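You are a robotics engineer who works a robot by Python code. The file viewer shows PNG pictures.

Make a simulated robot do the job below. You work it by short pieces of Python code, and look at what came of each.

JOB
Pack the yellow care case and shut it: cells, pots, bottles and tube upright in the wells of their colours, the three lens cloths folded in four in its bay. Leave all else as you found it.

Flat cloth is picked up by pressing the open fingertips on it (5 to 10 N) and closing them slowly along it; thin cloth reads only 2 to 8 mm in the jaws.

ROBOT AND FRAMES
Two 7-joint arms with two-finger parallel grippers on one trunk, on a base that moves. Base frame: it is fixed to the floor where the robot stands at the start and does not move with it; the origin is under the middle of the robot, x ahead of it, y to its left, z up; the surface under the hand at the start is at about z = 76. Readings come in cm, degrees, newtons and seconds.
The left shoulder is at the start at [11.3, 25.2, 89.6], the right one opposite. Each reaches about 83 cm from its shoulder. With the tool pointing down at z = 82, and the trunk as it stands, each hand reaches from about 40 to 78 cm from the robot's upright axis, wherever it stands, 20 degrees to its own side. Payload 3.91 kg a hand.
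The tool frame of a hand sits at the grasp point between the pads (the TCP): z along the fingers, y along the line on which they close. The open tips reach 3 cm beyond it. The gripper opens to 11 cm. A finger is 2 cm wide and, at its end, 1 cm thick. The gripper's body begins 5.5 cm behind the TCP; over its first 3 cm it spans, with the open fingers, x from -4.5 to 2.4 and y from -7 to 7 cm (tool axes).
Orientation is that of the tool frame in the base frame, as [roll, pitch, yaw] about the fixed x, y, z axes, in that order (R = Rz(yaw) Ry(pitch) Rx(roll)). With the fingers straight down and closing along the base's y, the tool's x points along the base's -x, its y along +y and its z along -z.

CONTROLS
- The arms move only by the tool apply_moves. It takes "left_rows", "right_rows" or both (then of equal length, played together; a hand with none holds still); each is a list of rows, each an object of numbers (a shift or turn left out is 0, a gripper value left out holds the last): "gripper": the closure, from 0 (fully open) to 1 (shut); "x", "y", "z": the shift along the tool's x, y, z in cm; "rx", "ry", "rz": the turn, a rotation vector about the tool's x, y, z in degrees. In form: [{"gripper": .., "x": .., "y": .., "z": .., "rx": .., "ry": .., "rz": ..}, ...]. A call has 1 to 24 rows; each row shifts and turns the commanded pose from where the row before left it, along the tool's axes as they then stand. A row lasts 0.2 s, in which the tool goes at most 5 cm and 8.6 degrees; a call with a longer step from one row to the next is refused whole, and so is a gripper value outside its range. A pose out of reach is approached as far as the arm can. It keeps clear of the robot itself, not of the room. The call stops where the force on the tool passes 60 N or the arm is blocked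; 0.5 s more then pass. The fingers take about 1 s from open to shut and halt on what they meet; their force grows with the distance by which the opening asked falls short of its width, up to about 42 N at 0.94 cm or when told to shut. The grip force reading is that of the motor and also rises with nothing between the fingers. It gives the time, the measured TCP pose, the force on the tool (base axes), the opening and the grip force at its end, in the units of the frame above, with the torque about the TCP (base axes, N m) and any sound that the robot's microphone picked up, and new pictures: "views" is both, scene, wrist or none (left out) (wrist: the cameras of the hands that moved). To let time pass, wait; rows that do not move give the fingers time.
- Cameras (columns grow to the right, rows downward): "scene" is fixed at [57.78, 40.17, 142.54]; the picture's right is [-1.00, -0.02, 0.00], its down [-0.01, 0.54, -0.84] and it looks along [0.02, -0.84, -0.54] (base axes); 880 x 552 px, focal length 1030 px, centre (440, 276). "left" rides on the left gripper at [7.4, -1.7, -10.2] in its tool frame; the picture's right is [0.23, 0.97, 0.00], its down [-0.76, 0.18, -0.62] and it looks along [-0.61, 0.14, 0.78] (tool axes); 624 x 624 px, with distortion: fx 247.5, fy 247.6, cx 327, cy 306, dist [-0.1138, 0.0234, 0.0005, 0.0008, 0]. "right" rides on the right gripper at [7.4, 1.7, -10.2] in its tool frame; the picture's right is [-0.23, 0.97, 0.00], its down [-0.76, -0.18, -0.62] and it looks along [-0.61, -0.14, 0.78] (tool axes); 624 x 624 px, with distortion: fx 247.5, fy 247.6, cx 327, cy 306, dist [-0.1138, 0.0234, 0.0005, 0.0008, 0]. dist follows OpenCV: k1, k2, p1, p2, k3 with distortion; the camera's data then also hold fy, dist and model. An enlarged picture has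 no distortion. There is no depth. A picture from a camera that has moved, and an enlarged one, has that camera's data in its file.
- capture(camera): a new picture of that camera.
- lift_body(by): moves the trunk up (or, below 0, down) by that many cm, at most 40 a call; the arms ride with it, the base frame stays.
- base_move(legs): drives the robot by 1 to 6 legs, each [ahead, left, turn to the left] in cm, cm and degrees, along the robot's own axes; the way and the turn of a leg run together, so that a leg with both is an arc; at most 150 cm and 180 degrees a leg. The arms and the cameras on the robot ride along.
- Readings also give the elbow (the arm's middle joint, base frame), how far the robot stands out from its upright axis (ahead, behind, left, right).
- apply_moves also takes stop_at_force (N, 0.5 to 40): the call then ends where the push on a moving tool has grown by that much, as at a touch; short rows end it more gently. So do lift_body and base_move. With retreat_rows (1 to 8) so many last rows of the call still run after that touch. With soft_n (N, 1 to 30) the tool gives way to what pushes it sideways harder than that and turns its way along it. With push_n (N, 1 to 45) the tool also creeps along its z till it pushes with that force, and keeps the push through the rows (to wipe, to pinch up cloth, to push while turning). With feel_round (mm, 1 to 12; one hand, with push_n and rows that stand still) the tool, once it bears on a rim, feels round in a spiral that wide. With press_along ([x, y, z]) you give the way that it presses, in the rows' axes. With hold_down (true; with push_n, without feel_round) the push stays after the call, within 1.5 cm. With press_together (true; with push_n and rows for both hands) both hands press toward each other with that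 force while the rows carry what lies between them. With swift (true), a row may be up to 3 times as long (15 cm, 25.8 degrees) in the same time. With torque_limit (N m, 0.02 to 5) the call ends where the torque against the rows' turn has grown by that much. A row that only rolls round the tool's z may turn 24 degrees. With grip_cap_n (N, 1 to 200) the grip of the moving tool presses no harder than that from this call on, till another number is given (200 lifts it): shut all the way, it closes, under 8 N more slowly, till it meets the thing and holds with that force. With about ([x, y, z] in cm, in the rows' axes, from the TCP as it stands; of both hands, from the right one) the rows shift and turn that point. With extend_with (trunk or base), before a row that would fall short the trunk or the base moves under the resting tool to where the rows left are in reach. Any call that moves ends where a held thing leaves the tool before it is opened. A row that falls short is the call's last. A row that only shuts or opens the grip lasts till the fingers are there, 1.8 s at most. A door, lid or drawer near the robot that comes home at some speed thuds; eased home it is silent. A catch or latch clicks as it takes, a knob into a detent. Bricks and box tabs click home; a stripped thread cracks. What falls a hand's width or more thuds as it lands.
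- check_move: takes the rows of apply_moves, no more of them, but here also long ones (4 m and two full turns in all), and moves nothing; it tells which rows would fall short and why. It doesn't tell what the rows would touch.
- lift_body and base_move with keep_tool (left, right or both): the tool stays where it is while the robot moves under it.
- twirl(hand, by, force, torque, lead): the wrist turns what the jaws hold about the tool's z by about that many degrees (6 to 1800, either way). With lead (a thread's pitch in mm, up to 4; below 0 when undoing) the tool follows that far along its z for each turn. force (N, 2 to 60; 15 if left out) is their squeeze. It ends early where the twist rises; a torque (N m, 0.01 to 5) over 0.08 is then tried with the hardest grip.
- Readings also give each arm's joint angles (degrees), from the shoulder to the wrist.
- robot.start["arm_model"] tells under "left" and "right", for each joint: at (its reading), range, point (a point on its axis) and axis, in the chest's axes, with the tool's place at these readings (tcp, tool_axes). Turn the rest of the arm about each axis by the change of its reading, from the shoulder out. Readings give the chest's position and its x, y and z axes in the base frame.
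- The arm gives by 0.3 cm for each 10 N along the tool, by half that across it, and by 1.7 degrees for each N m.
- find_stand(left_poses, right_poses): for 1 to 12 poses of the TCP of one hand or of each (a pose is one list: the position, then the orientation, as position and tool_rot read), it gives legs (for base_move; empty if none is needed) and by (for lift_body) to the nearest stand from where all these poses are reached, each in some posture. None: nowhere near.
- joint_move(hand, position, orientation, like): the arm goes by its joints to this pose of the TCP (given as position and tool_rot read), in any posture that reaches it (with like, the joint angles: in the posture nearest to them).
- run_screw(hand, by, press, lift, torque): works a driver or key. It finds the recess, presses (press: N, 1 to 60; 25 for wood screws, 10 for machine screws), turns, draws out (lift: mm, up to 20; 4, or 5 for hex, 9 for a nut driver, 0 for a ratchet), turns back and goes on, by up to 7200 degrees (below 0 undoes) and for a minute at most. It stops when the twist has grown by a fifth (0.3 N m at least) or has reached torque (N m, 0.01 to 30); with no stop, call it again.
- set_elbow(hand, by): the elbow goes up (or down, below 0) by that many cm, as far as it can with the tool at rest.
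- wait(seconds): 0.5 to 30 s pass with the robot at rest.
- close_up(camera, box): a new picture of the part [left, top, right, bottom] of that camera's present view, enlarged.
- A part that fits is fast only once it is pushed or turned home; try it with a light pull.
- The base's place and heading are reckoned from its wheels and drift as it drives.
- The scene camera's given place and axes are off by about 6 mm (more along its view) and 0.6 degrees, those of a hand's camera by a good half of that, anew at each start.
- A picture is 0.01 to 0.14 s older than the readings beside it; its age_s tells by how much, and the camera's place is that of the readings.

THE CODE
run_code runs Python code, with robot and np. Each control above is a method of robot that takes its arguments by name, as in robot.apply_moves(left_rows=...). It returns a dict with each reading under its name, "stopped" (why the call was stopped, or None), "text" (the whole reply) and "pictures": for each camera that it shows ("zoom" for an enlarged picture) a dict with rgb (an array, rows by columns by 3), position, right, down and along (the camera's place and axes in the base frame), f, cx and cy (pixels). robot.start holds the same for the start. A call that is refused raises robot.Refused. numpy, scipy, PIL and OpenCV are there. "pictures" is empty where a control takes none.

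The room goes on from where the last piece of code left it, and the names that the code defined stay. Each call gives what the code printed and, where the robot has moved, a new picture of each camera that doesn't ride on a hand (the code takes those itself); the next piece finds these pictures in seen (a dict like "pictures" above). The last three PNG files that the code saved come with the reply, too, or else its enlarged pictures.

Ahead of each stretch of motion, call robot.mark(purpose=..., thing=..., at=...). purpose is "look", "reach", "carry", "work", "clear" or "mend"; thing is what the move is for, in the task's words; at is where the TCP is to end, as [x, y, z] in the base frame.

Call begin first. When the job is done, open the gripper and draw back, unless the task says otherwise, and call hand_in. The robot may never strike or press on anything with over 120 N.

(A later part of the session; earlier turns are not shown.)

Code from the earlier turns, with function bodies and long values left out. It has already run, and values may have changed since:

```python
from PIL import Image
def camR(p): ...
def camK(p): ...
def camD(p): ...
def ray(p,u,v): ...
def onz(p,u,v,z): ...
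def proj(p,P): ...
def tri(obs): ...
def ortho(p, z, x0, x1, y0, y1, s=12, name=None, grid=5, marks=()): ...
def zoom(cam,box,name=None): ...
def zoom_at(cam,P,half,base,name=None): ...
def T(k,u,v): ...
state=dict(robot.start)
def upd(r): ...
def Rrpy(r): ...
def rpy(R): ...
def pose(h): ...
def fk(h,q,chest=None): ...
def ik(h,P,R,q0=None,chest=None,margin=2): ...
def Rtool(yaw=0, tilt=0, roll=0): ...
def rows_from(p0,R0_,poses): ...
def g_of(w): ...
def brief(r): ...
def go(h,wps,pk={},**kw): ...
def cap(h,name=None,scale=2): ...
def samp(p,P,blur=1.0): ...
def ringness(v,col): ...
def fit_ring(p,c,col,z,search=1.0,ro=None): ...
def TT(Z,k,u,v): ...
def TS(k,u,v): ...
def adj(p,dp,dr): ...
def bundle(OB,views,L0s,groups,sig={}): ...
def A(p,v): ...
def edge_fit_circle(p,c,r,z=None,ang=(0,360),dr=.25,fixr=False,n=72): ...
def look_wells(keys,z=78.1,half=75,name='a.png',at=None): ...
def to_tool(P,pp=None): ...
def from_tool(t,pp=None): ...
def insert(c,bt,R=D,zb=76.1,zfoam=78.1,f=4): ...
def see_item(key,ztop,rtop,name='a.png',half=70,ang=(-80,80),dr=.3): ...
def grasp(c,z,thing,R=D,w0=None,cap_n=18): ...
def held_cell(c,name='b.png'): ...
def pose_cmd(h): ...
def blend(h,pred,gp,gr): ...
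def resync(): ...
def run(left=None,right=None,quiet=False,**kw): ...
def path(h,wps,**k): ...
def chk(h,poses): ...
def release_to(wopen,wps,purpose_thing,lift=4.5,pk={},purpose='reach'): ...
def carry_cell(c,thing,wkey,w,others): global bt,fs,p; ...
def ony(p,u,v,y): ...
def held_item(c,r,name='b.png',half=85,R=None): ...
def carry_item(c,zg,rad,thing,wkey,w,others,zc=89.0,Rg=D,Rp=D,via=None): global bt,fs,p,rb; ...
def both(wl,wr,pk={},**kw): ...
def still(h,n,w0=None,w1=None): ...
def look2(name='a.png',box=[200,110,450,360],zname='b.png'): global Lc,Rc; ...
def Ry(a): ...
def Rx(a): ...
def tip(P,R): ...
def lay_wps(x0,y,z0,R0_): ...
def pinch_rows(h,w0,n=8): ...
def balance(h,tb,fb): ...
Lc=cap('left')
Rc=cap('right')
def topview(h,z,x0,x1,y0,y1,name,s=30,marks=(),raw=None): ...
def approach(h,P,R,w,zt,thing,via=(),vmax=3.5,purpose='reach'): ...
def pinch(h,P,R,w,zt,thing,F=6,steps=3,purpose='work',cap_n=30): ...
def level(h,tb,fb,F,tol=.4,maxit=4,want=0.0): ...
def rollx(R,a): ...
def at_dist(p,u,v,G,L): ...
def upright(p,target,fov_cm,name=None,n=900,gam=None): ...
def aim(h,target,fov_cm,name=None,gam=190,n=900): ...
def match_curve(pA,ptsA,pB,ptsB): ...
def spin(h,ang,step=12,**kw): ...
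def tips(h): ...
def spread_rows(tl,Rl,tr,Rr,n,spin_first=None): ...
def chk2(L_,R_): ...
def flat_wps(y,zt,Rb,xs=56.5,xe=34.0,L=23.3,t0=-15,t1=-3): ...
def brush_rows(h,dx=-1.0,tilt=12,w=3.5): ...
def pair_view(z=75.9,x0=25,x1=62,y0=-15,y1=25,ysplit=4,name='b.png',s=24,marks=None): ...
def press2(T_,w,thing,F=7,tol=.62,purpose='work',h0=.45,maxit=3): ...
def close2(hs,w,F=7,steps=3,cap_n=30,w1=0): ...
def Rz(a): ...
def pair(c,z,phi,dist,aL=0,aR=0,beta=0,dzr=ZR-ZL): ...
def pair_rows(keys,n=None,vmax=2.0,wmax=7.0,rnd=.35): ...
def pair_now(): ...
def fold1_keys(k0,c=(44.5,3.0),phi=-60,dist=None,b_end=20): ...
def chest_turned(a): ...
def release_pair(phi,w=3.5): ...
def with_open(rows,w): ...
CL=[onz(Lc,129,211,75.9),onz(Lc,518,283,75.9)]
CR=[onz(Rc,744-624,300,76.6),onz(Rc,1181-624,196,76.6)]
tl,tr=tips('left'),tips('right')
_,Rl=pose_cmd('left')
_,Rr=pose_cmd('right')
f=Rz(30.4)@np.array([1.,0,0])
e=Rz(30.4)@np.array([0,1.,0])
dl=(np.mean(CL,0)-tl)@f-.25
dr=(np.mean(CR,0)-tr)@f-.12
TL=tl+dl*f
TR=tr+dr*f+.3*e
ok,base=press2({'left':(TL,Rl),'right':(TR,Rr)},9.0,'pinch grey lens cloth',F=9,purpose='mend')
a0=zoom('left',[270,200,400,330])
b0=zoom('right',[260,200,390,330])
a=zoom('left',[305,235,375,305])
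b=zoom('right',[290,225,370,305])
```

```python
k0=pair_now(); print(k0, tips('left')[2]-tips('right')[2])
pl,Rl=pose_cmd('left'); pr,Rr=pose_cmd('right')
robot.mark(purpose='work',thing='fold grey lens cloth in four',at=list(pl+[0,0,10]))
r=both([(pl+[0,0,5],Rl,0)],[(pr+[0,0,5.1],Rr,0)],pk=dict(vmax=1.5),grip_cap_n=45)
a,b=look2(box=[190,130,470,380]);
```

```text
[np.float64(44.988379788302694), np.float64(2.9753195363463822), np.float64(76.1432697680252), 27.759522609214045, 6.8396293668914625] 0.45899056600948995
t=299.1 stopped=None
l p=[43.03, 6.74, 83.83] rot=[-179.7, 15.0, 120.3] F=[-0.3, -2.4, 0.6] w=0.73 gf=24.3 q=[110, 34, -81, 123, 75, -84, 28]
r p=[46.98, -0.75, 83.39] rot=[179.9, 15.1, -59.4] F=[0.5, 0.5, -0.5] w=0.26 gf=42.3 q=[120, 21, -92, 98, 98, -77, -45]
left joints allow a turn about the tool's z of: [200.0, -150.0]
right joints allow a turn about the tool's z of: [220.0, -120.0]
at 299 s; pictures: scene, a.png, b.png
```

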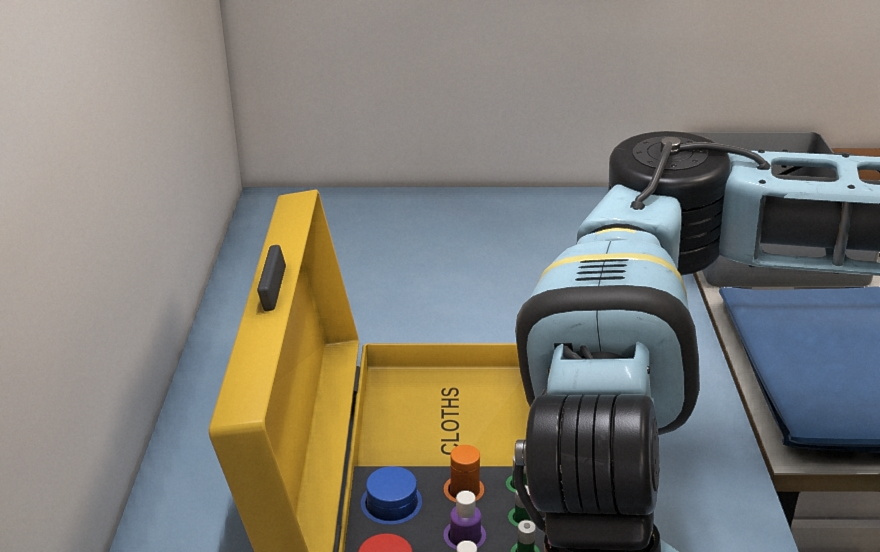

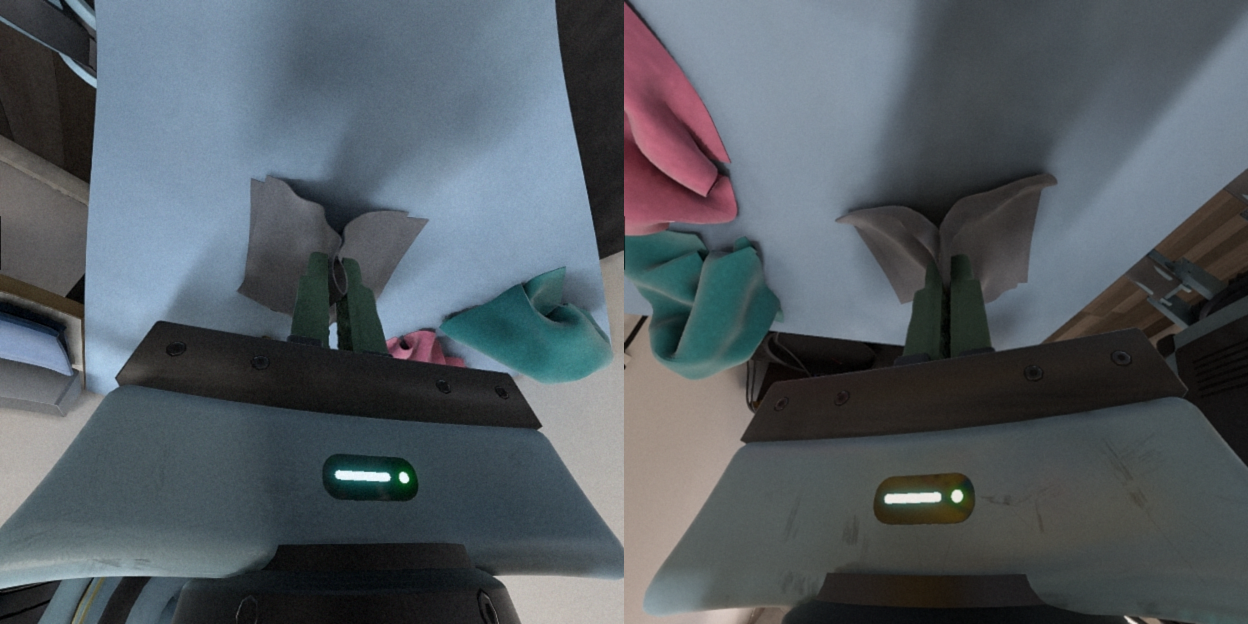

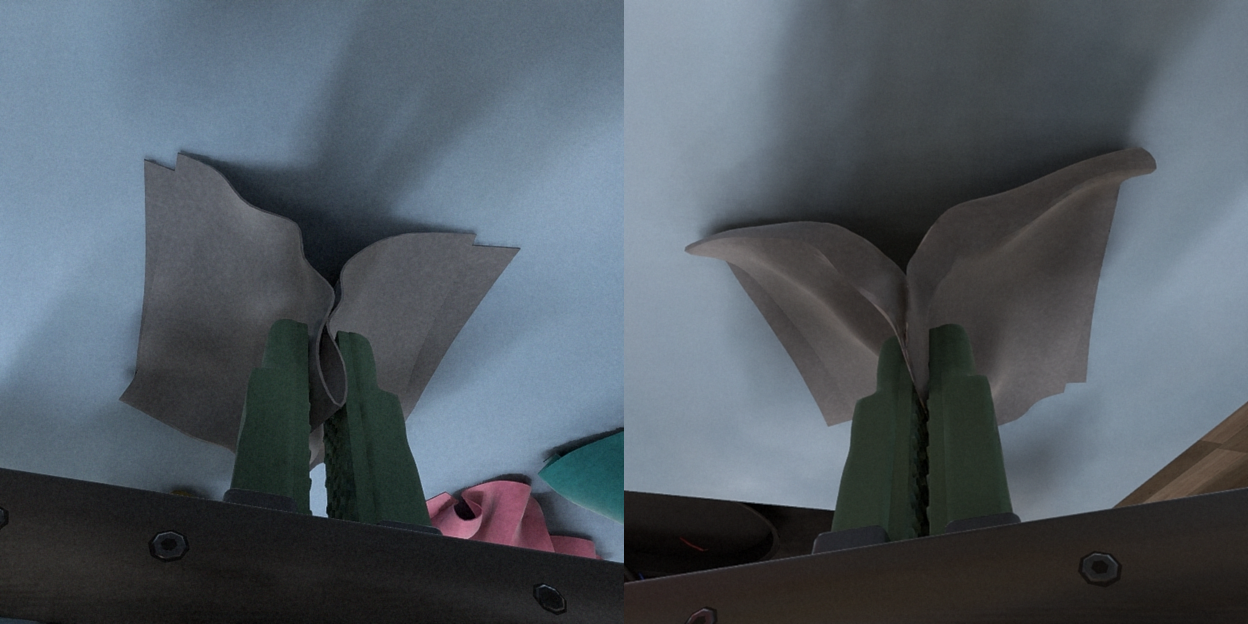

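```python
print(np.linalg.norm(onz(Lc,251,179,75.85)-onz(Lc,429,219,75.85)),np.linalg.norm(onz(Lc,267,176,75.95)-onz(Lc,407,212,75.95)))
pl,Rl=pose_cmd('left'); pr,Rr=pose_cmd('right')
r=both([(pl+[0,0,6]-.1*e,Rl,0)],[(pr+[0,0,6]+.1*e,Rr,0)],pk=dict(vmax=1.5))
a,b=look2(box=[220,130,440,350]);
```

```text
12.703764545147894 9.806052947742023
t=300.8 stopped=None
l p=[43.1, 6.64, 89.75] rot=[-179.7, 15.0, 120.3] F=[0.0, -1.8, 0.3] w=0.73 gf=24.4 q=[116, 33, -76, 123, 83, -88, 29]
r p=[47.04, -0.68, 89.37] rot=[179.8, 15.1, -59.5] F=[0.4, 0.2, -0.6] w=0.26 gf=41.7 q=[125, 21, -88, 98, 103, -81, -44]
left joints allow a turn about the tool's z of: [200.0, -150.0]
right joints allow a turn about the tool's z of: [250.0, -130.0]
at 302 s; pictures: scene, a.png, b.png
```

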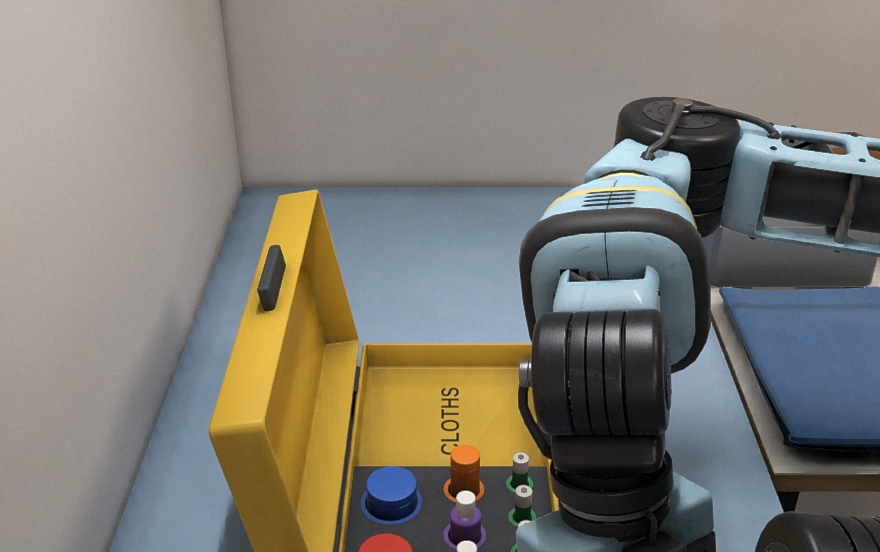

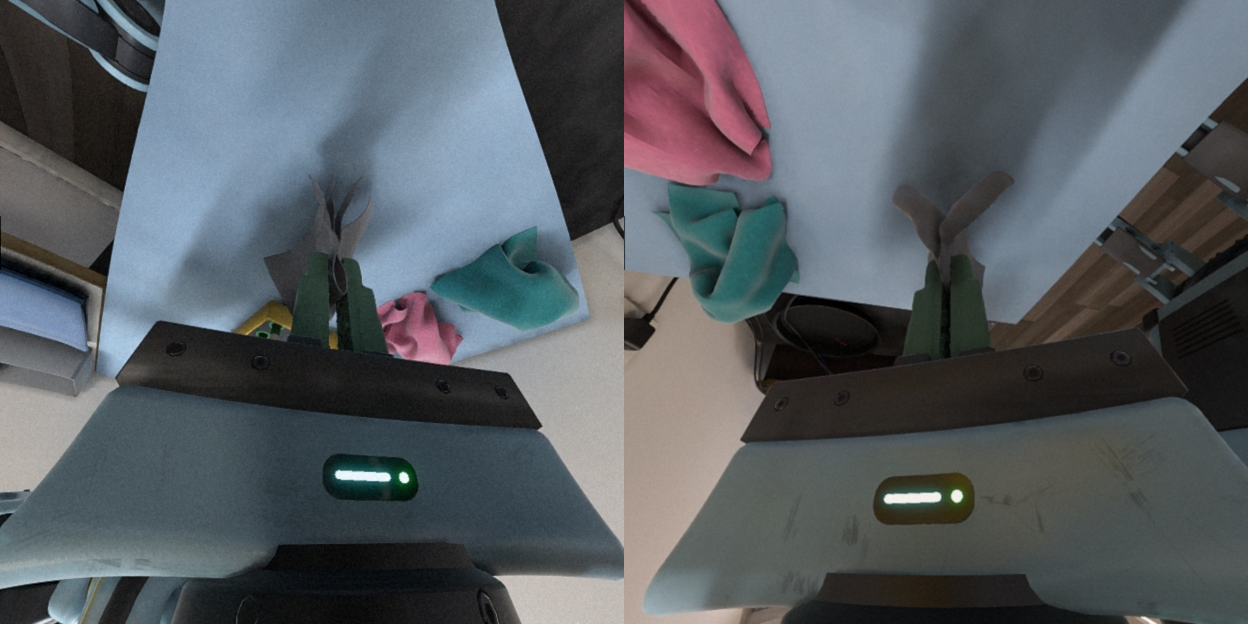

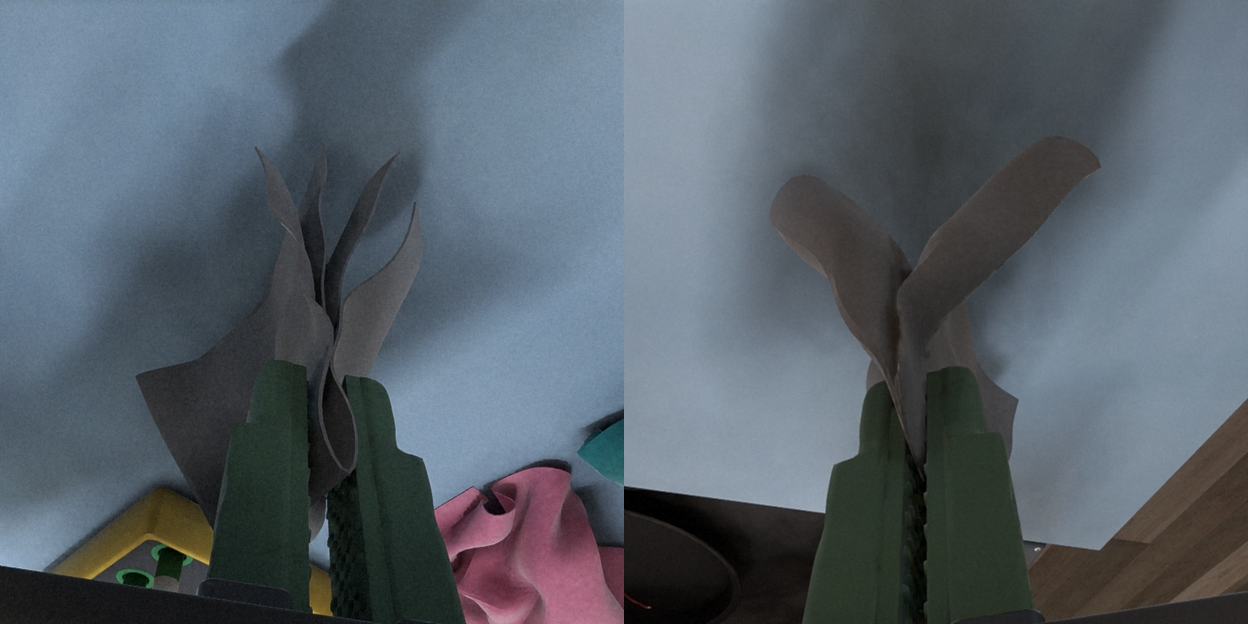

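```python
look2('a.png',[150,60,500,410],'b.png')
S=cap('scene','c.png',scale=2)
print(pair_now(), pose_cmd('left')[0], pose_cmd('right')[0])
```

```text
[np.float64(45.013283924425096), np.float64(2.9787097662566), np.float64(86.99347951669286), 27.62578041958659, 6.6964161262772155] [43.07894219  6.62358661 89.890725  ] [46.97233281 -0.65676161 89.505525  ]
at 302 s; pictures: a.png, b.png, c.png
```

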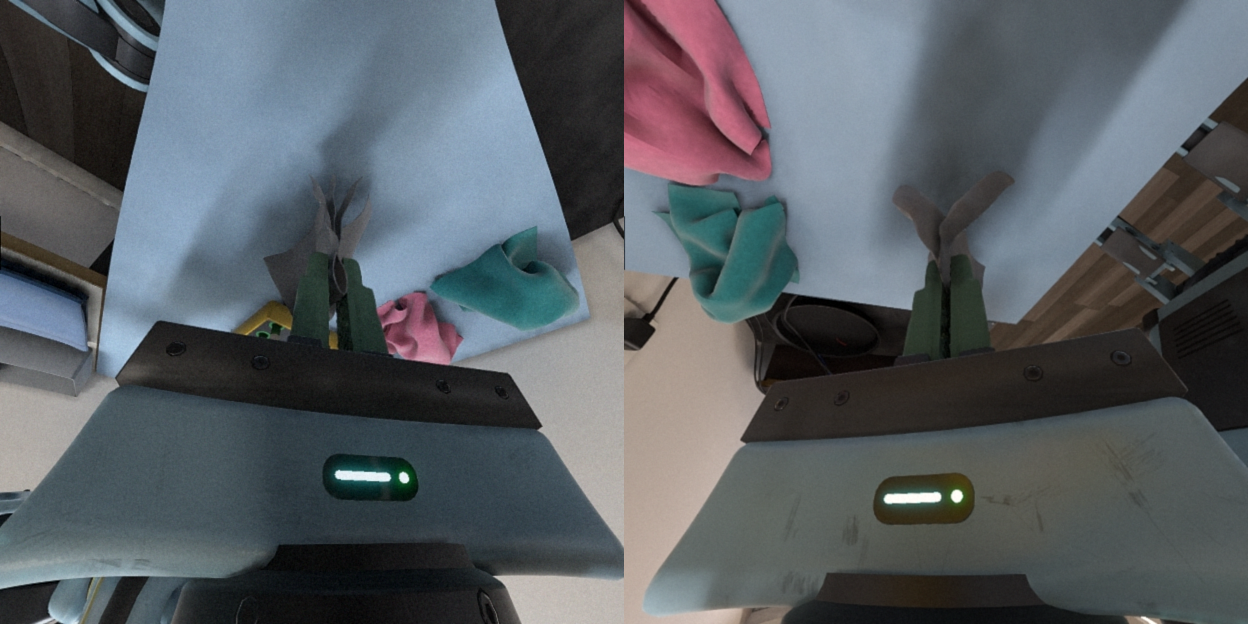

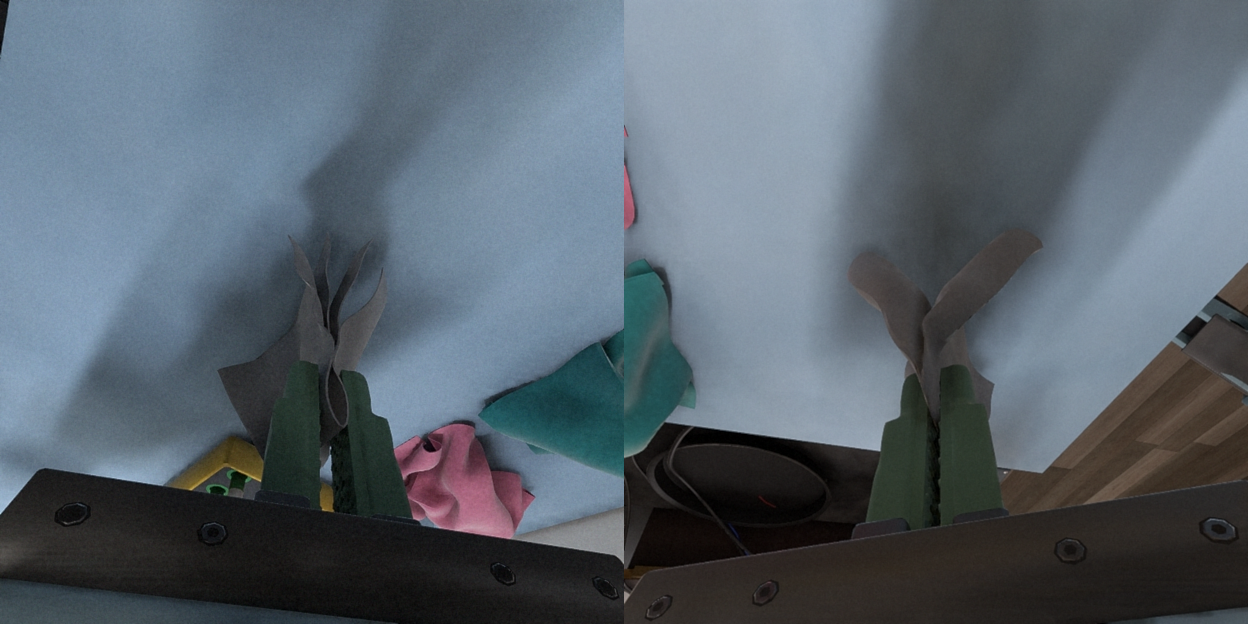

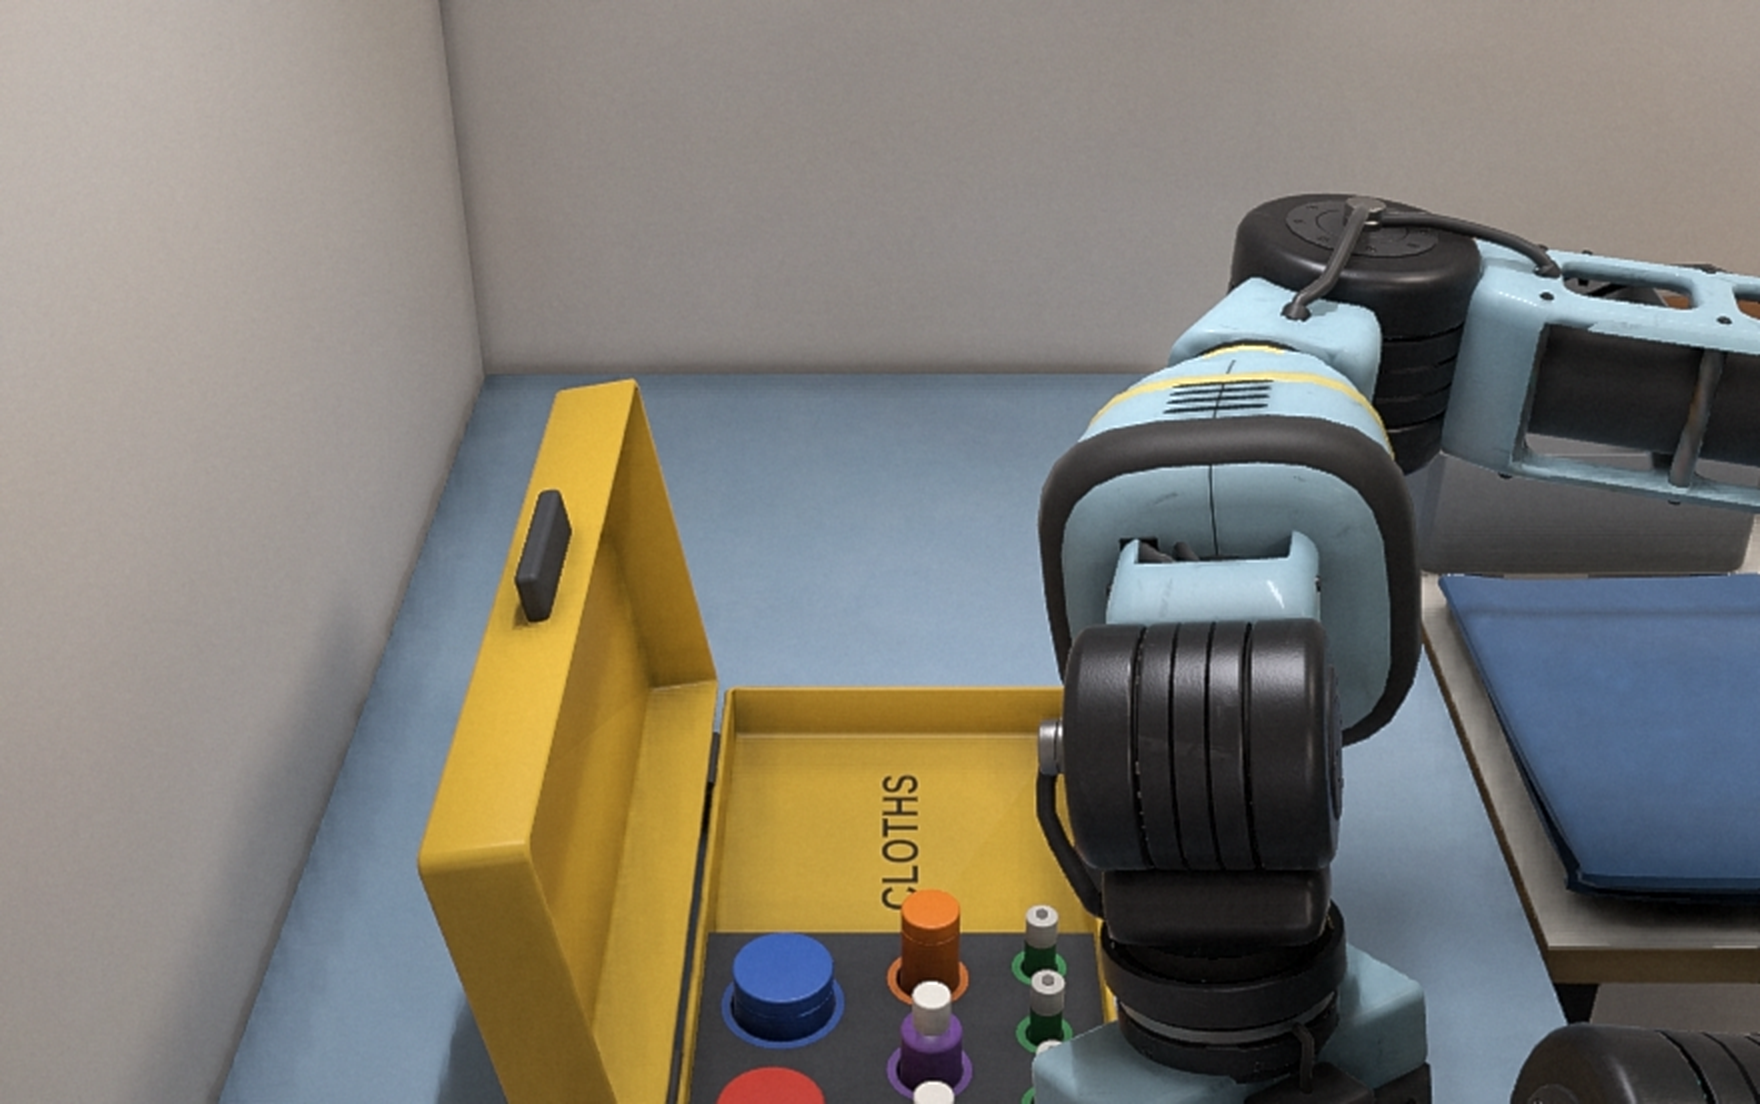

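```python
keys_bay=[[63.5,-38.4,93,0,6.7,15,15,-15],[64,-38.4,87,0,6.7,15,15,-22],[62,-38.4,82,0,6.7,15,15,-28],[56.8,-38.4,77.4,0,6.7,15,15,-30],[54,-38.4,79,0,6.7,15,15,-20],[53,-38.4,90,0,6.7,15,15,-10]]
for a in(-20,-25,-28,-32):
    ch=chest_turned(a); q={h:None for h in('left','right')}
    print('turn',a)
    for k in keys_bay:
        out=[]
        for h,(P,R) in zip(('left','right'),pair(k[:2],*k[2:])):
            q[h],e=ik(h,P,R,q[h],ch); out.append('%s e=%.2f %s'%(h[0],e,np.round(q[h]).astype(int).tolist()))
        print('  ',k[:3],k[-1],out)
```

```text
turn -20
   [63.5, -38.4, 93] -15 ['l e=1.44 [131, -21, -90, 18, 90, -73, -32]', 'r e=0.00 [129, 14, -85, 30, 103, -85, -95]']
   [64, -38.4, 87] -22 ['l e=0.26 [125, -21, -90, 22, 78, -67, -28]', 'r e=0.00 [122, 23, -85, 47, 100, -71, -91]']
   [62, -38.4, 82] -28 ['l e=0.00 [121, -15, -97, 41, 69, -64, -11]', 'r e=0.00 [116, 32, -86, 64, 96, -58, -85]']
   [56.8, -38.4, 77.4] -30 ['l e=0.00 [118, -13, -102, 56, 61, -64, 5]', 'r e=0.00 [111, 42, -88, 81, 89, -50, -78]']
   [54, -38.4, 79] -20 ['l e=0.00 [119, -12, -96, 56, 69, -68, 0]', 'r e=0.00 [115, 42, -89, 80, 94, -62, -77]']
   [53, -38.4, 90] -10 ['l e=0.00 [127, -13, -85, 50, 82, -80, -9]', 'r e=0.00 [127, 37, -86, 73, 103, -83, -76]']
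turn -25
   [63.5, -38.4, 93] -15 ['l e=0.00 [129, -14, -80, 24, 79, -79, -29]', 'r e=0.95 [129, -1, -78, 11, 97, -85, -105]']
   [64, -38.4, 87] -22 ['l e=0.00 [123, -7, -86, 41, 71, -72, -17]', 'r e=0.68 [124, -3, -82, 4, 103, -77, -113]']
   [62, -38.4, 82] -28 ['l e=0.00 [119, -4, -92, 54, 61, -69, -5]', 'r e=3.38 [120, -2, -102, 4, 128, -73, -119]']
   [56.8, -38.4, 77.4] -30 ['l e=0.00 [115, -3, -96, 65, 53, -70, 8]', 'r e=6.96 [115, 1, -127, 4, 156, -74, -126]']
   [54, -38.4, 79] -20 ['l e=0.00 [116, -3, -91, 65, 63, -73, 4]', 'r e=6.76 [118, 0, -140, 4, 162, -84, -120]']
   [53, -38.4, 90] -10 ['l e=0.00 [124, -4, -80, 60, 76, -84, -3]', 'r e=5.07 [130, -2, -144, 4, 162, -99, -111]']
turn -28
   [63.5, -38.4, 93] -15 ['l e=0.00 [128, -5, -81, 38, 78, -80, -21]', 'r e=1.93 [129, -4, -82, 11, 101, -83, -105]']
   [64, -38.4, 87] -22 ['l e=0.00 [123, -1, -86, 49, 69, -73, -13]', 'r e=0.24 [123, -4, -81, 11, 102, -75, -109]']
   [62, -38.4, 82] -28 ['l e=0.00 [119, 2, -91, 60, 60, -70, -2]', 'r e=2.38 [119, -5, -96, 4, 121, -71, -119]']
   [56.8, -38.4, 77.4] -30 ['l e=0.00 [115, 1, -95, 70, 52, -72, 11]', 'r e=5.99 [115, -3, -121, 4, 150, -72, -126]']
   [54, -38.4, 79] -20 ['l e=0.00 [116, 2, -90, 70, 61, -75, 7]', 'r e=5.79 [119, -4, -139, 4, 161, -82, -119]']
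   [53, -38.4, 90] -10 ['l e=0.00 [123, 1, -79, 65, 76, -85, 0]', 'r e=4.08 [130, -5, -144, 4, 162, -97, -111]']
turn -32
   [63.5, -38.4, 93] -15 ['l e=0.00 [128, 5, -82, 49, 78, -81, -15]', 'r e=3.26 [130, -8, -88, 11, 107, -79, -105]']
   [64, -38.4, 87] -22 ['l e=0.00 [123, 8, -87, 58, 69, -75, -8]', 'r e=1.59 [123, -8, -85, 11, 106, -71, -109]']
   [62, -38.4, 82] -28 ['l e=0.00 [120, 9, -92, 67, 59, -72, 2]', 'r e=1.02 [119, -10, -91, 4, 115, -68, -119]']
   [56.8, -38.4, 77.4] -30 ['l e=0.00 [116, 8, -96, 76, 52, -73, 14]', 'r e=4.66 [115, -7, -115, 4, 142, -70, -125]']
   [54, -38.4, 79] -20 ['l e=0.00 [116, 9, -91, 76, 61, -76, 11]', 'r e=4.48 [118, -8, -133, 4, 155, -80, -119]']
   [53, -38.4, 90] -10 ['l e=0.00 [124, 8, -80, 72, 77, -85, 4]', 'r e=2.76 [130, -9, -141, 4, 160, -95, -111]']
at 302 s; pictures: none, as the robot has not moved
```

```python
keys_bay=[[58,-33,94,0,6.7,15,15,-12],[63,-38.4,91,0,6.7,15,15,-24],[64.3,-38.4,86.5,0,6.7,15,15,-28],[62,-38.4,82,0,6.7,15,15,-30],[56.8,-38.4,77.4,0,6.7,15,15,-30],[54,-38.4,79,0,6.7,15,15,-20],[53,-38.4,90,0,6.7,15,15,-10]]
for a in(-22,-24,-26):
    ch=chest_turned(a)
    print('turn',a)
    for k in keys_bay:
        out=[]
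        for h,(P,R) in zip(('left','right'),pair(k[:2],*k[2:])):
            q0={'left':[120,-5,-88,55,68,-70,-10],'right':[118,25,-85,65,98,-65,-88]}[h]
            q,e=ik(h,P,R,q0,ch); out.append('%s e=%.2f %s'%(h[0],e,np.round(q).astype(int).tolist()))
        print('  ',k[:3],k[-1],out)
```

```text
turn -22
   [58, -33, 94] -12 ['l e=0.00 [128, 0, -80, 60, 80, -85, -10]', 'r e=0.00 [129, 22, -84, 59, 102, -85, -76]']
   [63, -38.4, 91] -24 ['l e=0.00 [127, -13, -85, 37, 71, -74, -19]', 'r e=0.00 [125, 22, -83, 50, 100, -72, -89]']
   [64.3, -38.4, 86.5] -28 ['l e=0.00 [123, -12, -89, 39, 66, -68, -16]', 'r e=0.00 [120, 23, -84, 51, 98, -64, -90]']
   [62, -38.4, 82] -30 ['l e=0.00 [119, -10, -93, 49, 61, -67, -7]', 'r e=0.00 [115, 30, -85, 63, 95, -57, -86]']
   [56.8, -38.4, 77.4] -30 ['l e=0.00 [115, -9, -96, 60, 54, -68, 5]', 'r e=0.00 [111, 39, -87, 78, 89, -51, -80]']
   [54, -38.4, 79] -20 ['l e=0.00 [116, -8, -91, 60, 64, -72, 2]', 'r e=0.00 [115, 38, -88, 78, 94, -63, -78]']
   [53, -38.4, 90] -10 ['l e=0.00 [125, -9, -81, 54, 78, -82, -6]', 'r e=0.00 [127, 34, -86, 70, 103, -83, -77]']
turn -24
   [58, -33, 94] -12 ['l e=0.00 [128, 4, -80, 64, 80, -85, -8]', 'r e=0.00 [130, 18, -84, 55, 103, -85, -78]']
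   [63, -38.4, 91] -24 ['l e=0.00 [127, -8, -86, 43, 71, -75, -16]', 'r e=0.00 [125, 18, -83, 45, 100, -73, -91]']
   [64.3, -38.4, 86.5] -28 ['l e=0.00 [123, -8, -89, 45, 66, -69, -13]', 'r e=0.00 [120, 18, -83, 47, 99, -64, -93]']
   [62, -38.4, 82] -30 ['l e=0.00 [119, -6, -93, 53, 60, -68, -4]', 'r e=0.00 [116, 26, -85, 59, 95, -57, -88]']
   [56.8, -38.4, 77.4] -30 ['l e=0.00 [115, -5, -96, 63, 54, -70, 7]', 'r e=0.00 [111, 35, -87, 75, 90, -51, -81]']
   [54, -38.4, 79] -20 ['l e=0.00 [116, -5, -91, 64, 64, -72, 4]', 'r e=0.00 [115, 35, -88, 75, 95, -63, -79]']
   [53, -38.4, 90] -10 ['l e=0.00 [125, -5, -81, 58, 78, -83, -4]', 'r e=0.00 [127, 30, -86, 67, 103, -83, -78]']
turn -26
   [58, -33, 94] -12 ['l e=0.00 [128, 7, -80, 67, 80, -86, -6]', 'r e=0.00 [130, 14, -84, 51, 103, -85, -80]']
   [63, -38.4, 91] -24 ['l e=0.00 [127, -4, -86, 49, 70, -76, -13]', 'r e=0.00 [125, 13, -83, 39, 101, -73, -94]']
   [64.3, -38.4, 86.5] -28 ['l e=0.00 [123, -3, -90, 50, 65, -70, -10]', 'r e=0.00 [120, 14, -83, 41, 99, -65, -96]']
   [62, -38.4, 82] -30 ['l e=0.00 [119, -2, -93, 57, 59, -69, -2]', 'r e=0.00 [116, 21, -84, 55, 96, -58, -91]']
   [56.8, -38.4, 77.4] -30 ['l e=0.00 [115, -2, -96, 67, 53, -71, 9]', 'r e=0.00 [111, 31, -87, 72, 91, -52, -83]']
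   [54, -38.4, 79] -20 ['l e=0.00 [116, -1, -91, 67, 63, -73, 6]', 'r e=0.00 [115, 31, -88, 72, 95, -63, -81]']
   [53, -38.4, 90] -10 ['l e=0.00 [125, -2, -82, 62, 78, -83, -2]', 'r e=0.00 [127, 26, -86, 63, 103, -84, -80]']
at 302 s; pictures: none, as the robot has not moved
```

```python
k0=pair_now()+[15,15,0]
Lr,Rr_=pair_rows([k0,[47,1.0,94.5,24,k0[4],15,15,-5]],vmax=2.0)
print(chk2(Lr,Rr_))
robot.mark(purpose='carry',thing='grey lens cloth, folded in four, to the bay',at=[43.3,-18.2,97.5])
run(left=Lr,right=Rr_)
r=upd(robot.base_move(legs=[[0,0,-24]])); brief(r); resync()
print(state['robot x, y, heading'],state['chest position'],pair_now())
look2('a.png',None)
```

```text
every row is in reach
t=303.2 stopped=None
l p=[45.14, 4.68, 97.33] rot=[175.2, 14.8, 112.9] F=[-0.3, -1.9, 0.6] w=0.73 gf=23.8 q=[125, 27, -73, 116, 89, -94, 22]
r p=[48.49, -2.88, 96.9] rot=[-175.2, 14.9, -64.7] F=[0.3, 0.2, -0.1] w=0.26 gf=42.1 q=[132, 25, -84, 100, 106, -83, -39]
left joints allow a turn about the tool's z of: [190.0, -150.0]
right joints allow a turn about the tool's z of: [230.0, -130.0]
t=305.3 stopped=None
l p=[43.02, -14.52, 97.3] rot=[175.2, 14.9, 88.3] F=[-0.9, -1.7, 0.6] w=0.72 gf=23.5 q=[124, 27, -73, 116, 89, -94, 22]
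r p=[42.9, -22.77, 96.85] rot=[-175.2, 14.9, -89.3] F=[0.3, 0.4, -0.5] w=0.26 gf=42.2 q=[132, 25, -85, 100, 106, -83, -39]
[-0.06, 0.22, -24.8] [5.64, -2.54, 106.22] [np.float64(43.194871239596836), np.float64(-18.647049690255812), np.float64(94.41103941282029), -0.9102890398883814, 6.703341638581617]
at 306 s; pictures: scene, a.png
```

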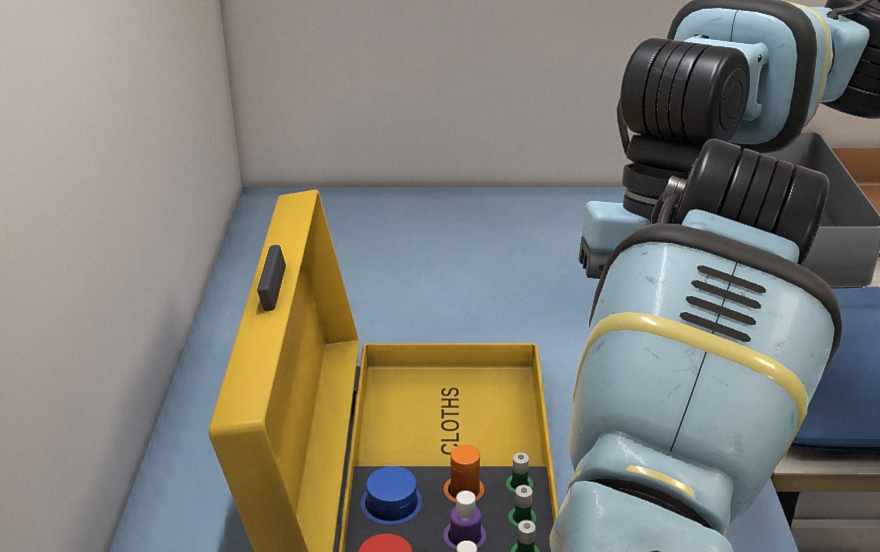

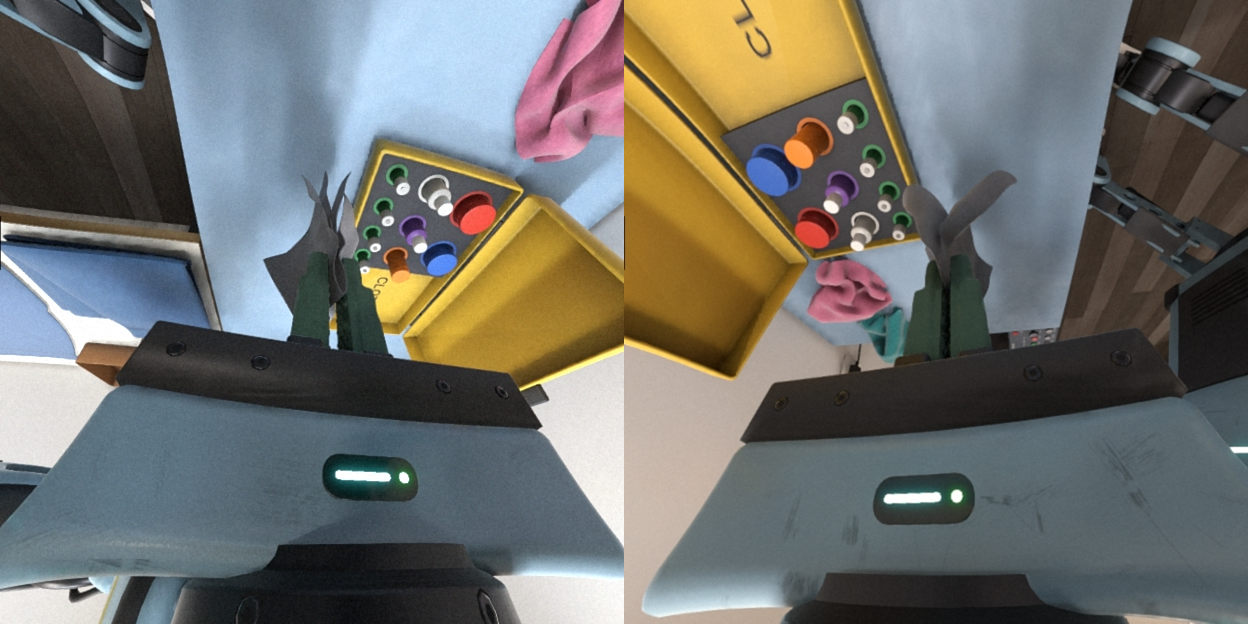

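```python
ortho(Rc,79,44,72,-50,-10,24,'a.png')
ortho(Lc,79,44,72,-50,-10,24,'b.png')
S=seen['scene']; ortho(A(S,'S'),79,44,72,-50,-10,24,'c.png')
```

```text
at 306 s; pictures: a.png, b.png, c.png
```

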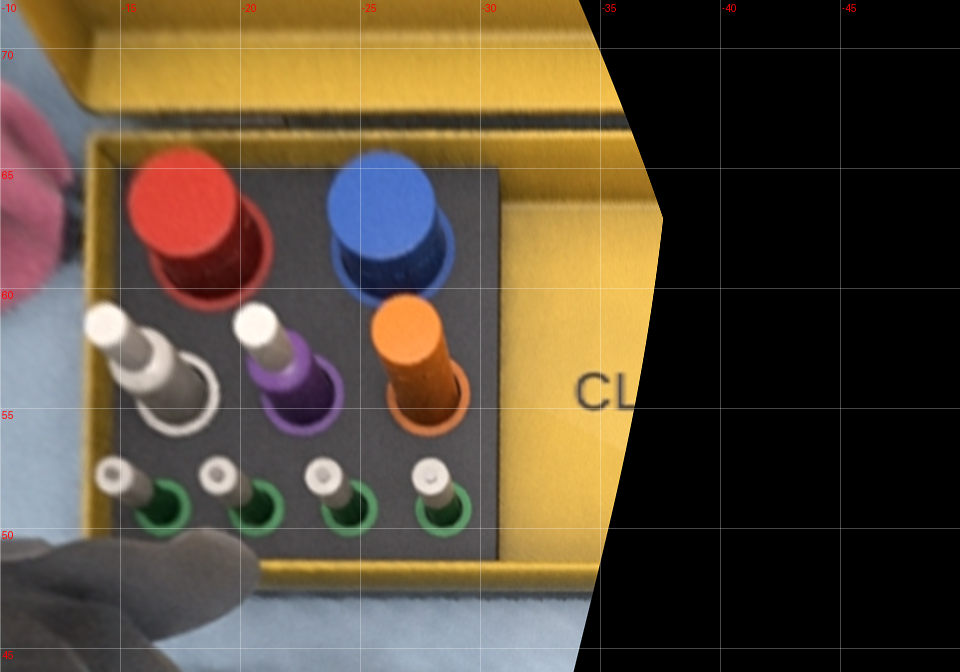

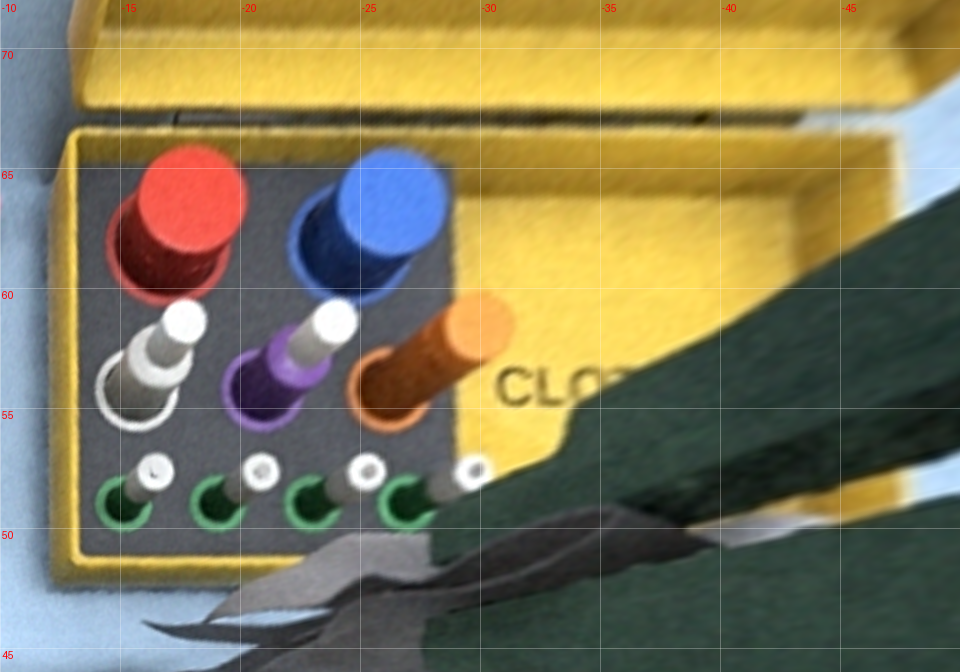

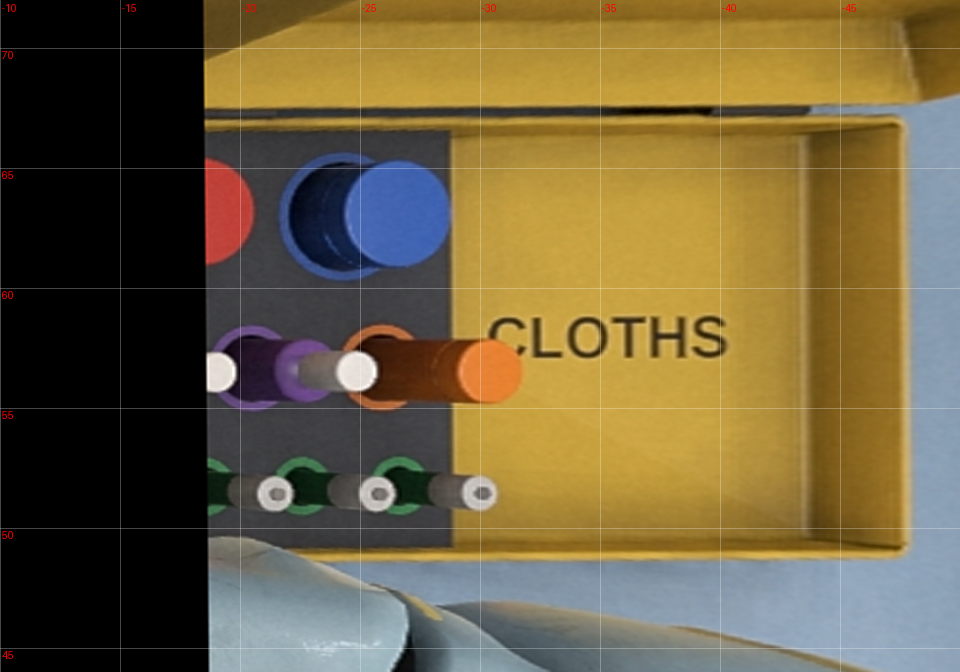

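```python
k0=pair_now()+[15,15,-5]; d=k0[4]
Lr,Rr_=pair_rows([k0,[52,-35,94.5,0,d,15,15,-16],[61.8,-38.3,89.5,0,d,15,15,-28]],vmax=2.6)
print(len(Lr),chk2(Lr,Rr_))
robot.mark(purpose='carry',thing='grey lens cloth, folded in four, to the bay',at=list(Lr[-1][0]))
run(left=Lr,right=Rr_)
look2('a.png',[170,60,490,380],'b.png'); print(pair_now())
```

```text
14 every row is in reach
t=309.0 stopped=None
l p=[60.37, -34.32, 92.07] rot=[151.0, 13.0, 82.8] F=[-1.4, -1.2, 0.5] w=0.72 gf=23.1 q=[125, -5, -88, 54, 65, -75, -8]
r p=[60.44, -42.51, 91.7] rot=[-151.3, 13.1, -83.0] F=[1.3, -0.1, 0.0] w=0.26 gf=42.2 q=[122, 23, -82, 57, 97, -67, -87]
left joints allow a turn about the tool's z of: [160.0, -200.0]
right joints allow a turn about the tool's z of: [260.0, -80.0]
[np.float64(61.788707760416585), np.float64(-38.340298680412864), np.float64(89.50458185643835), 0.17981541775691842, 6.685433382827261]
at 309 s; pictures: scene, a.png, b.png
```

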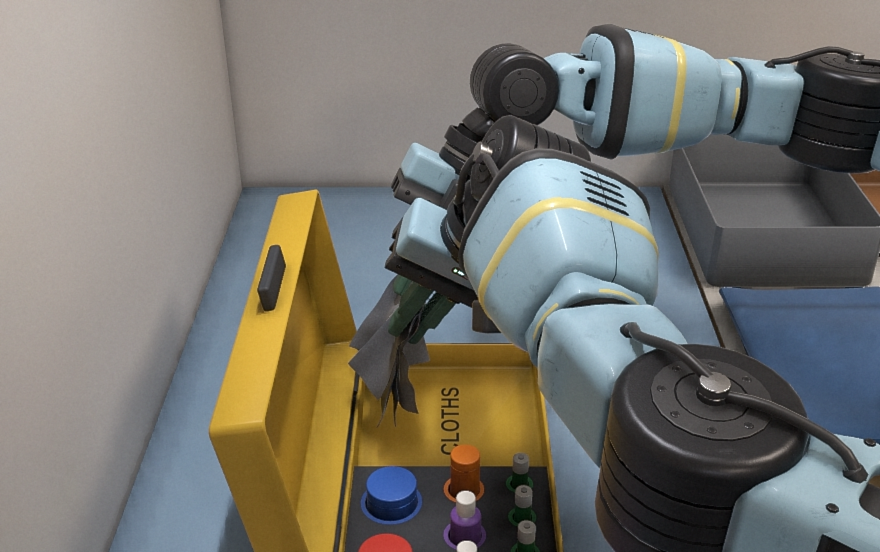

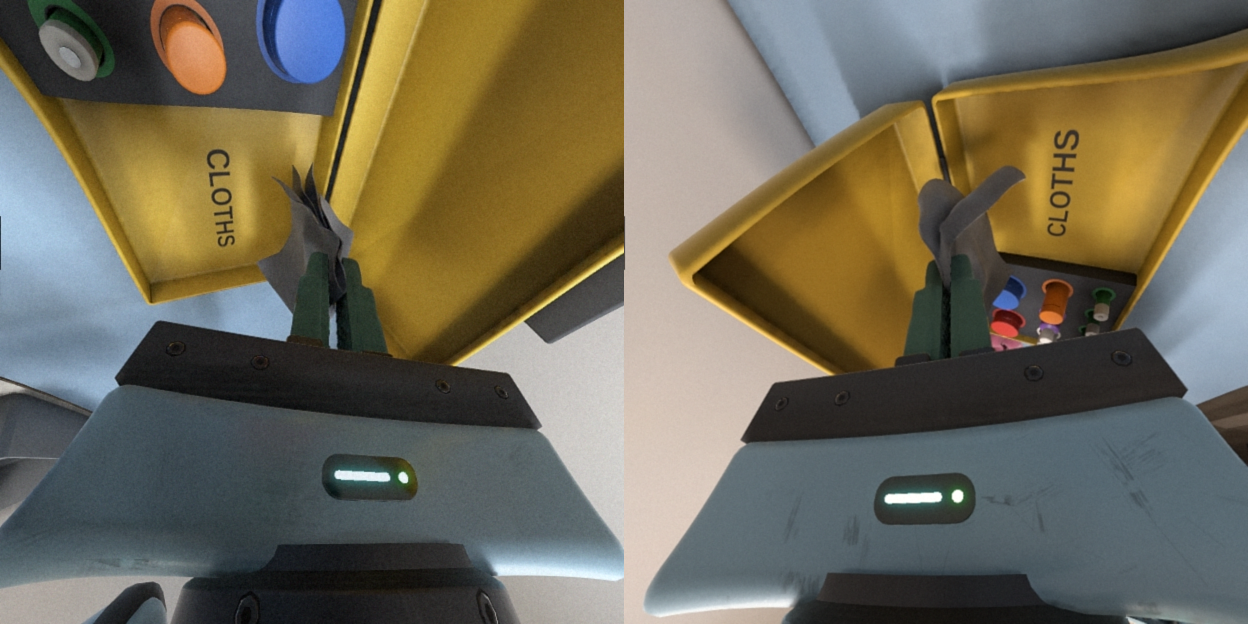

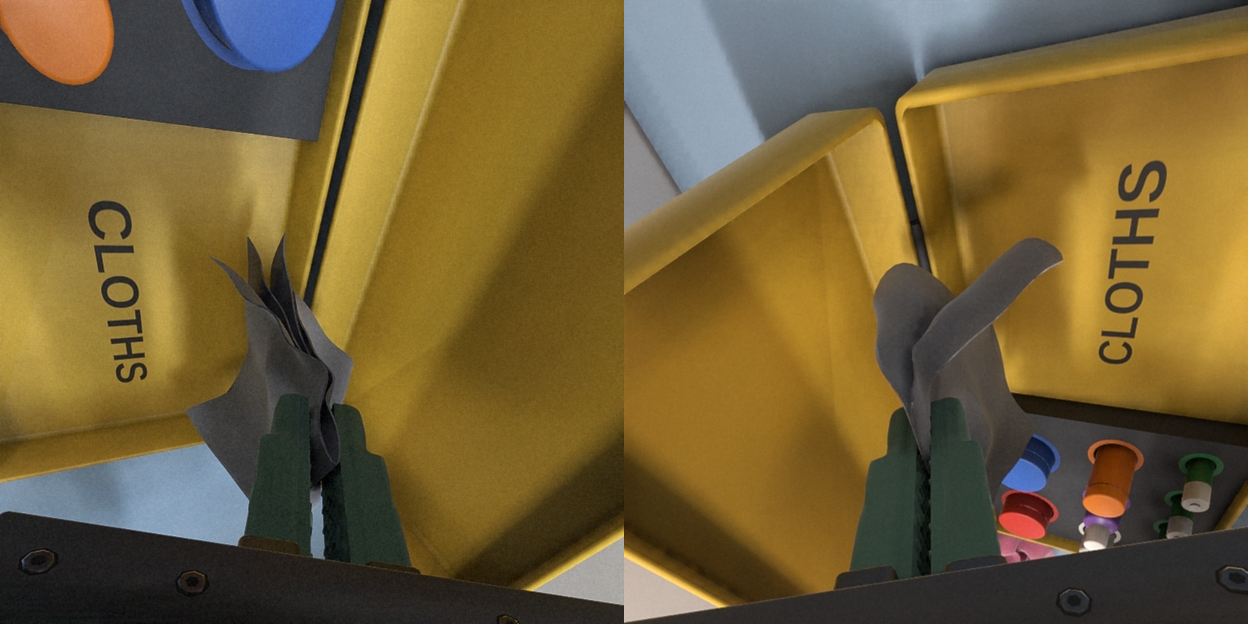

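```python
Sz=zoom('scene',[300,260,550,430],'a.png'); print(Sz['rgb'].shape)
Rz_=zoom('right',[250,130,430,310],'b.png')
```

```text
(552, 880, 3)
at 309 s; pictures: a.png, b.png
```

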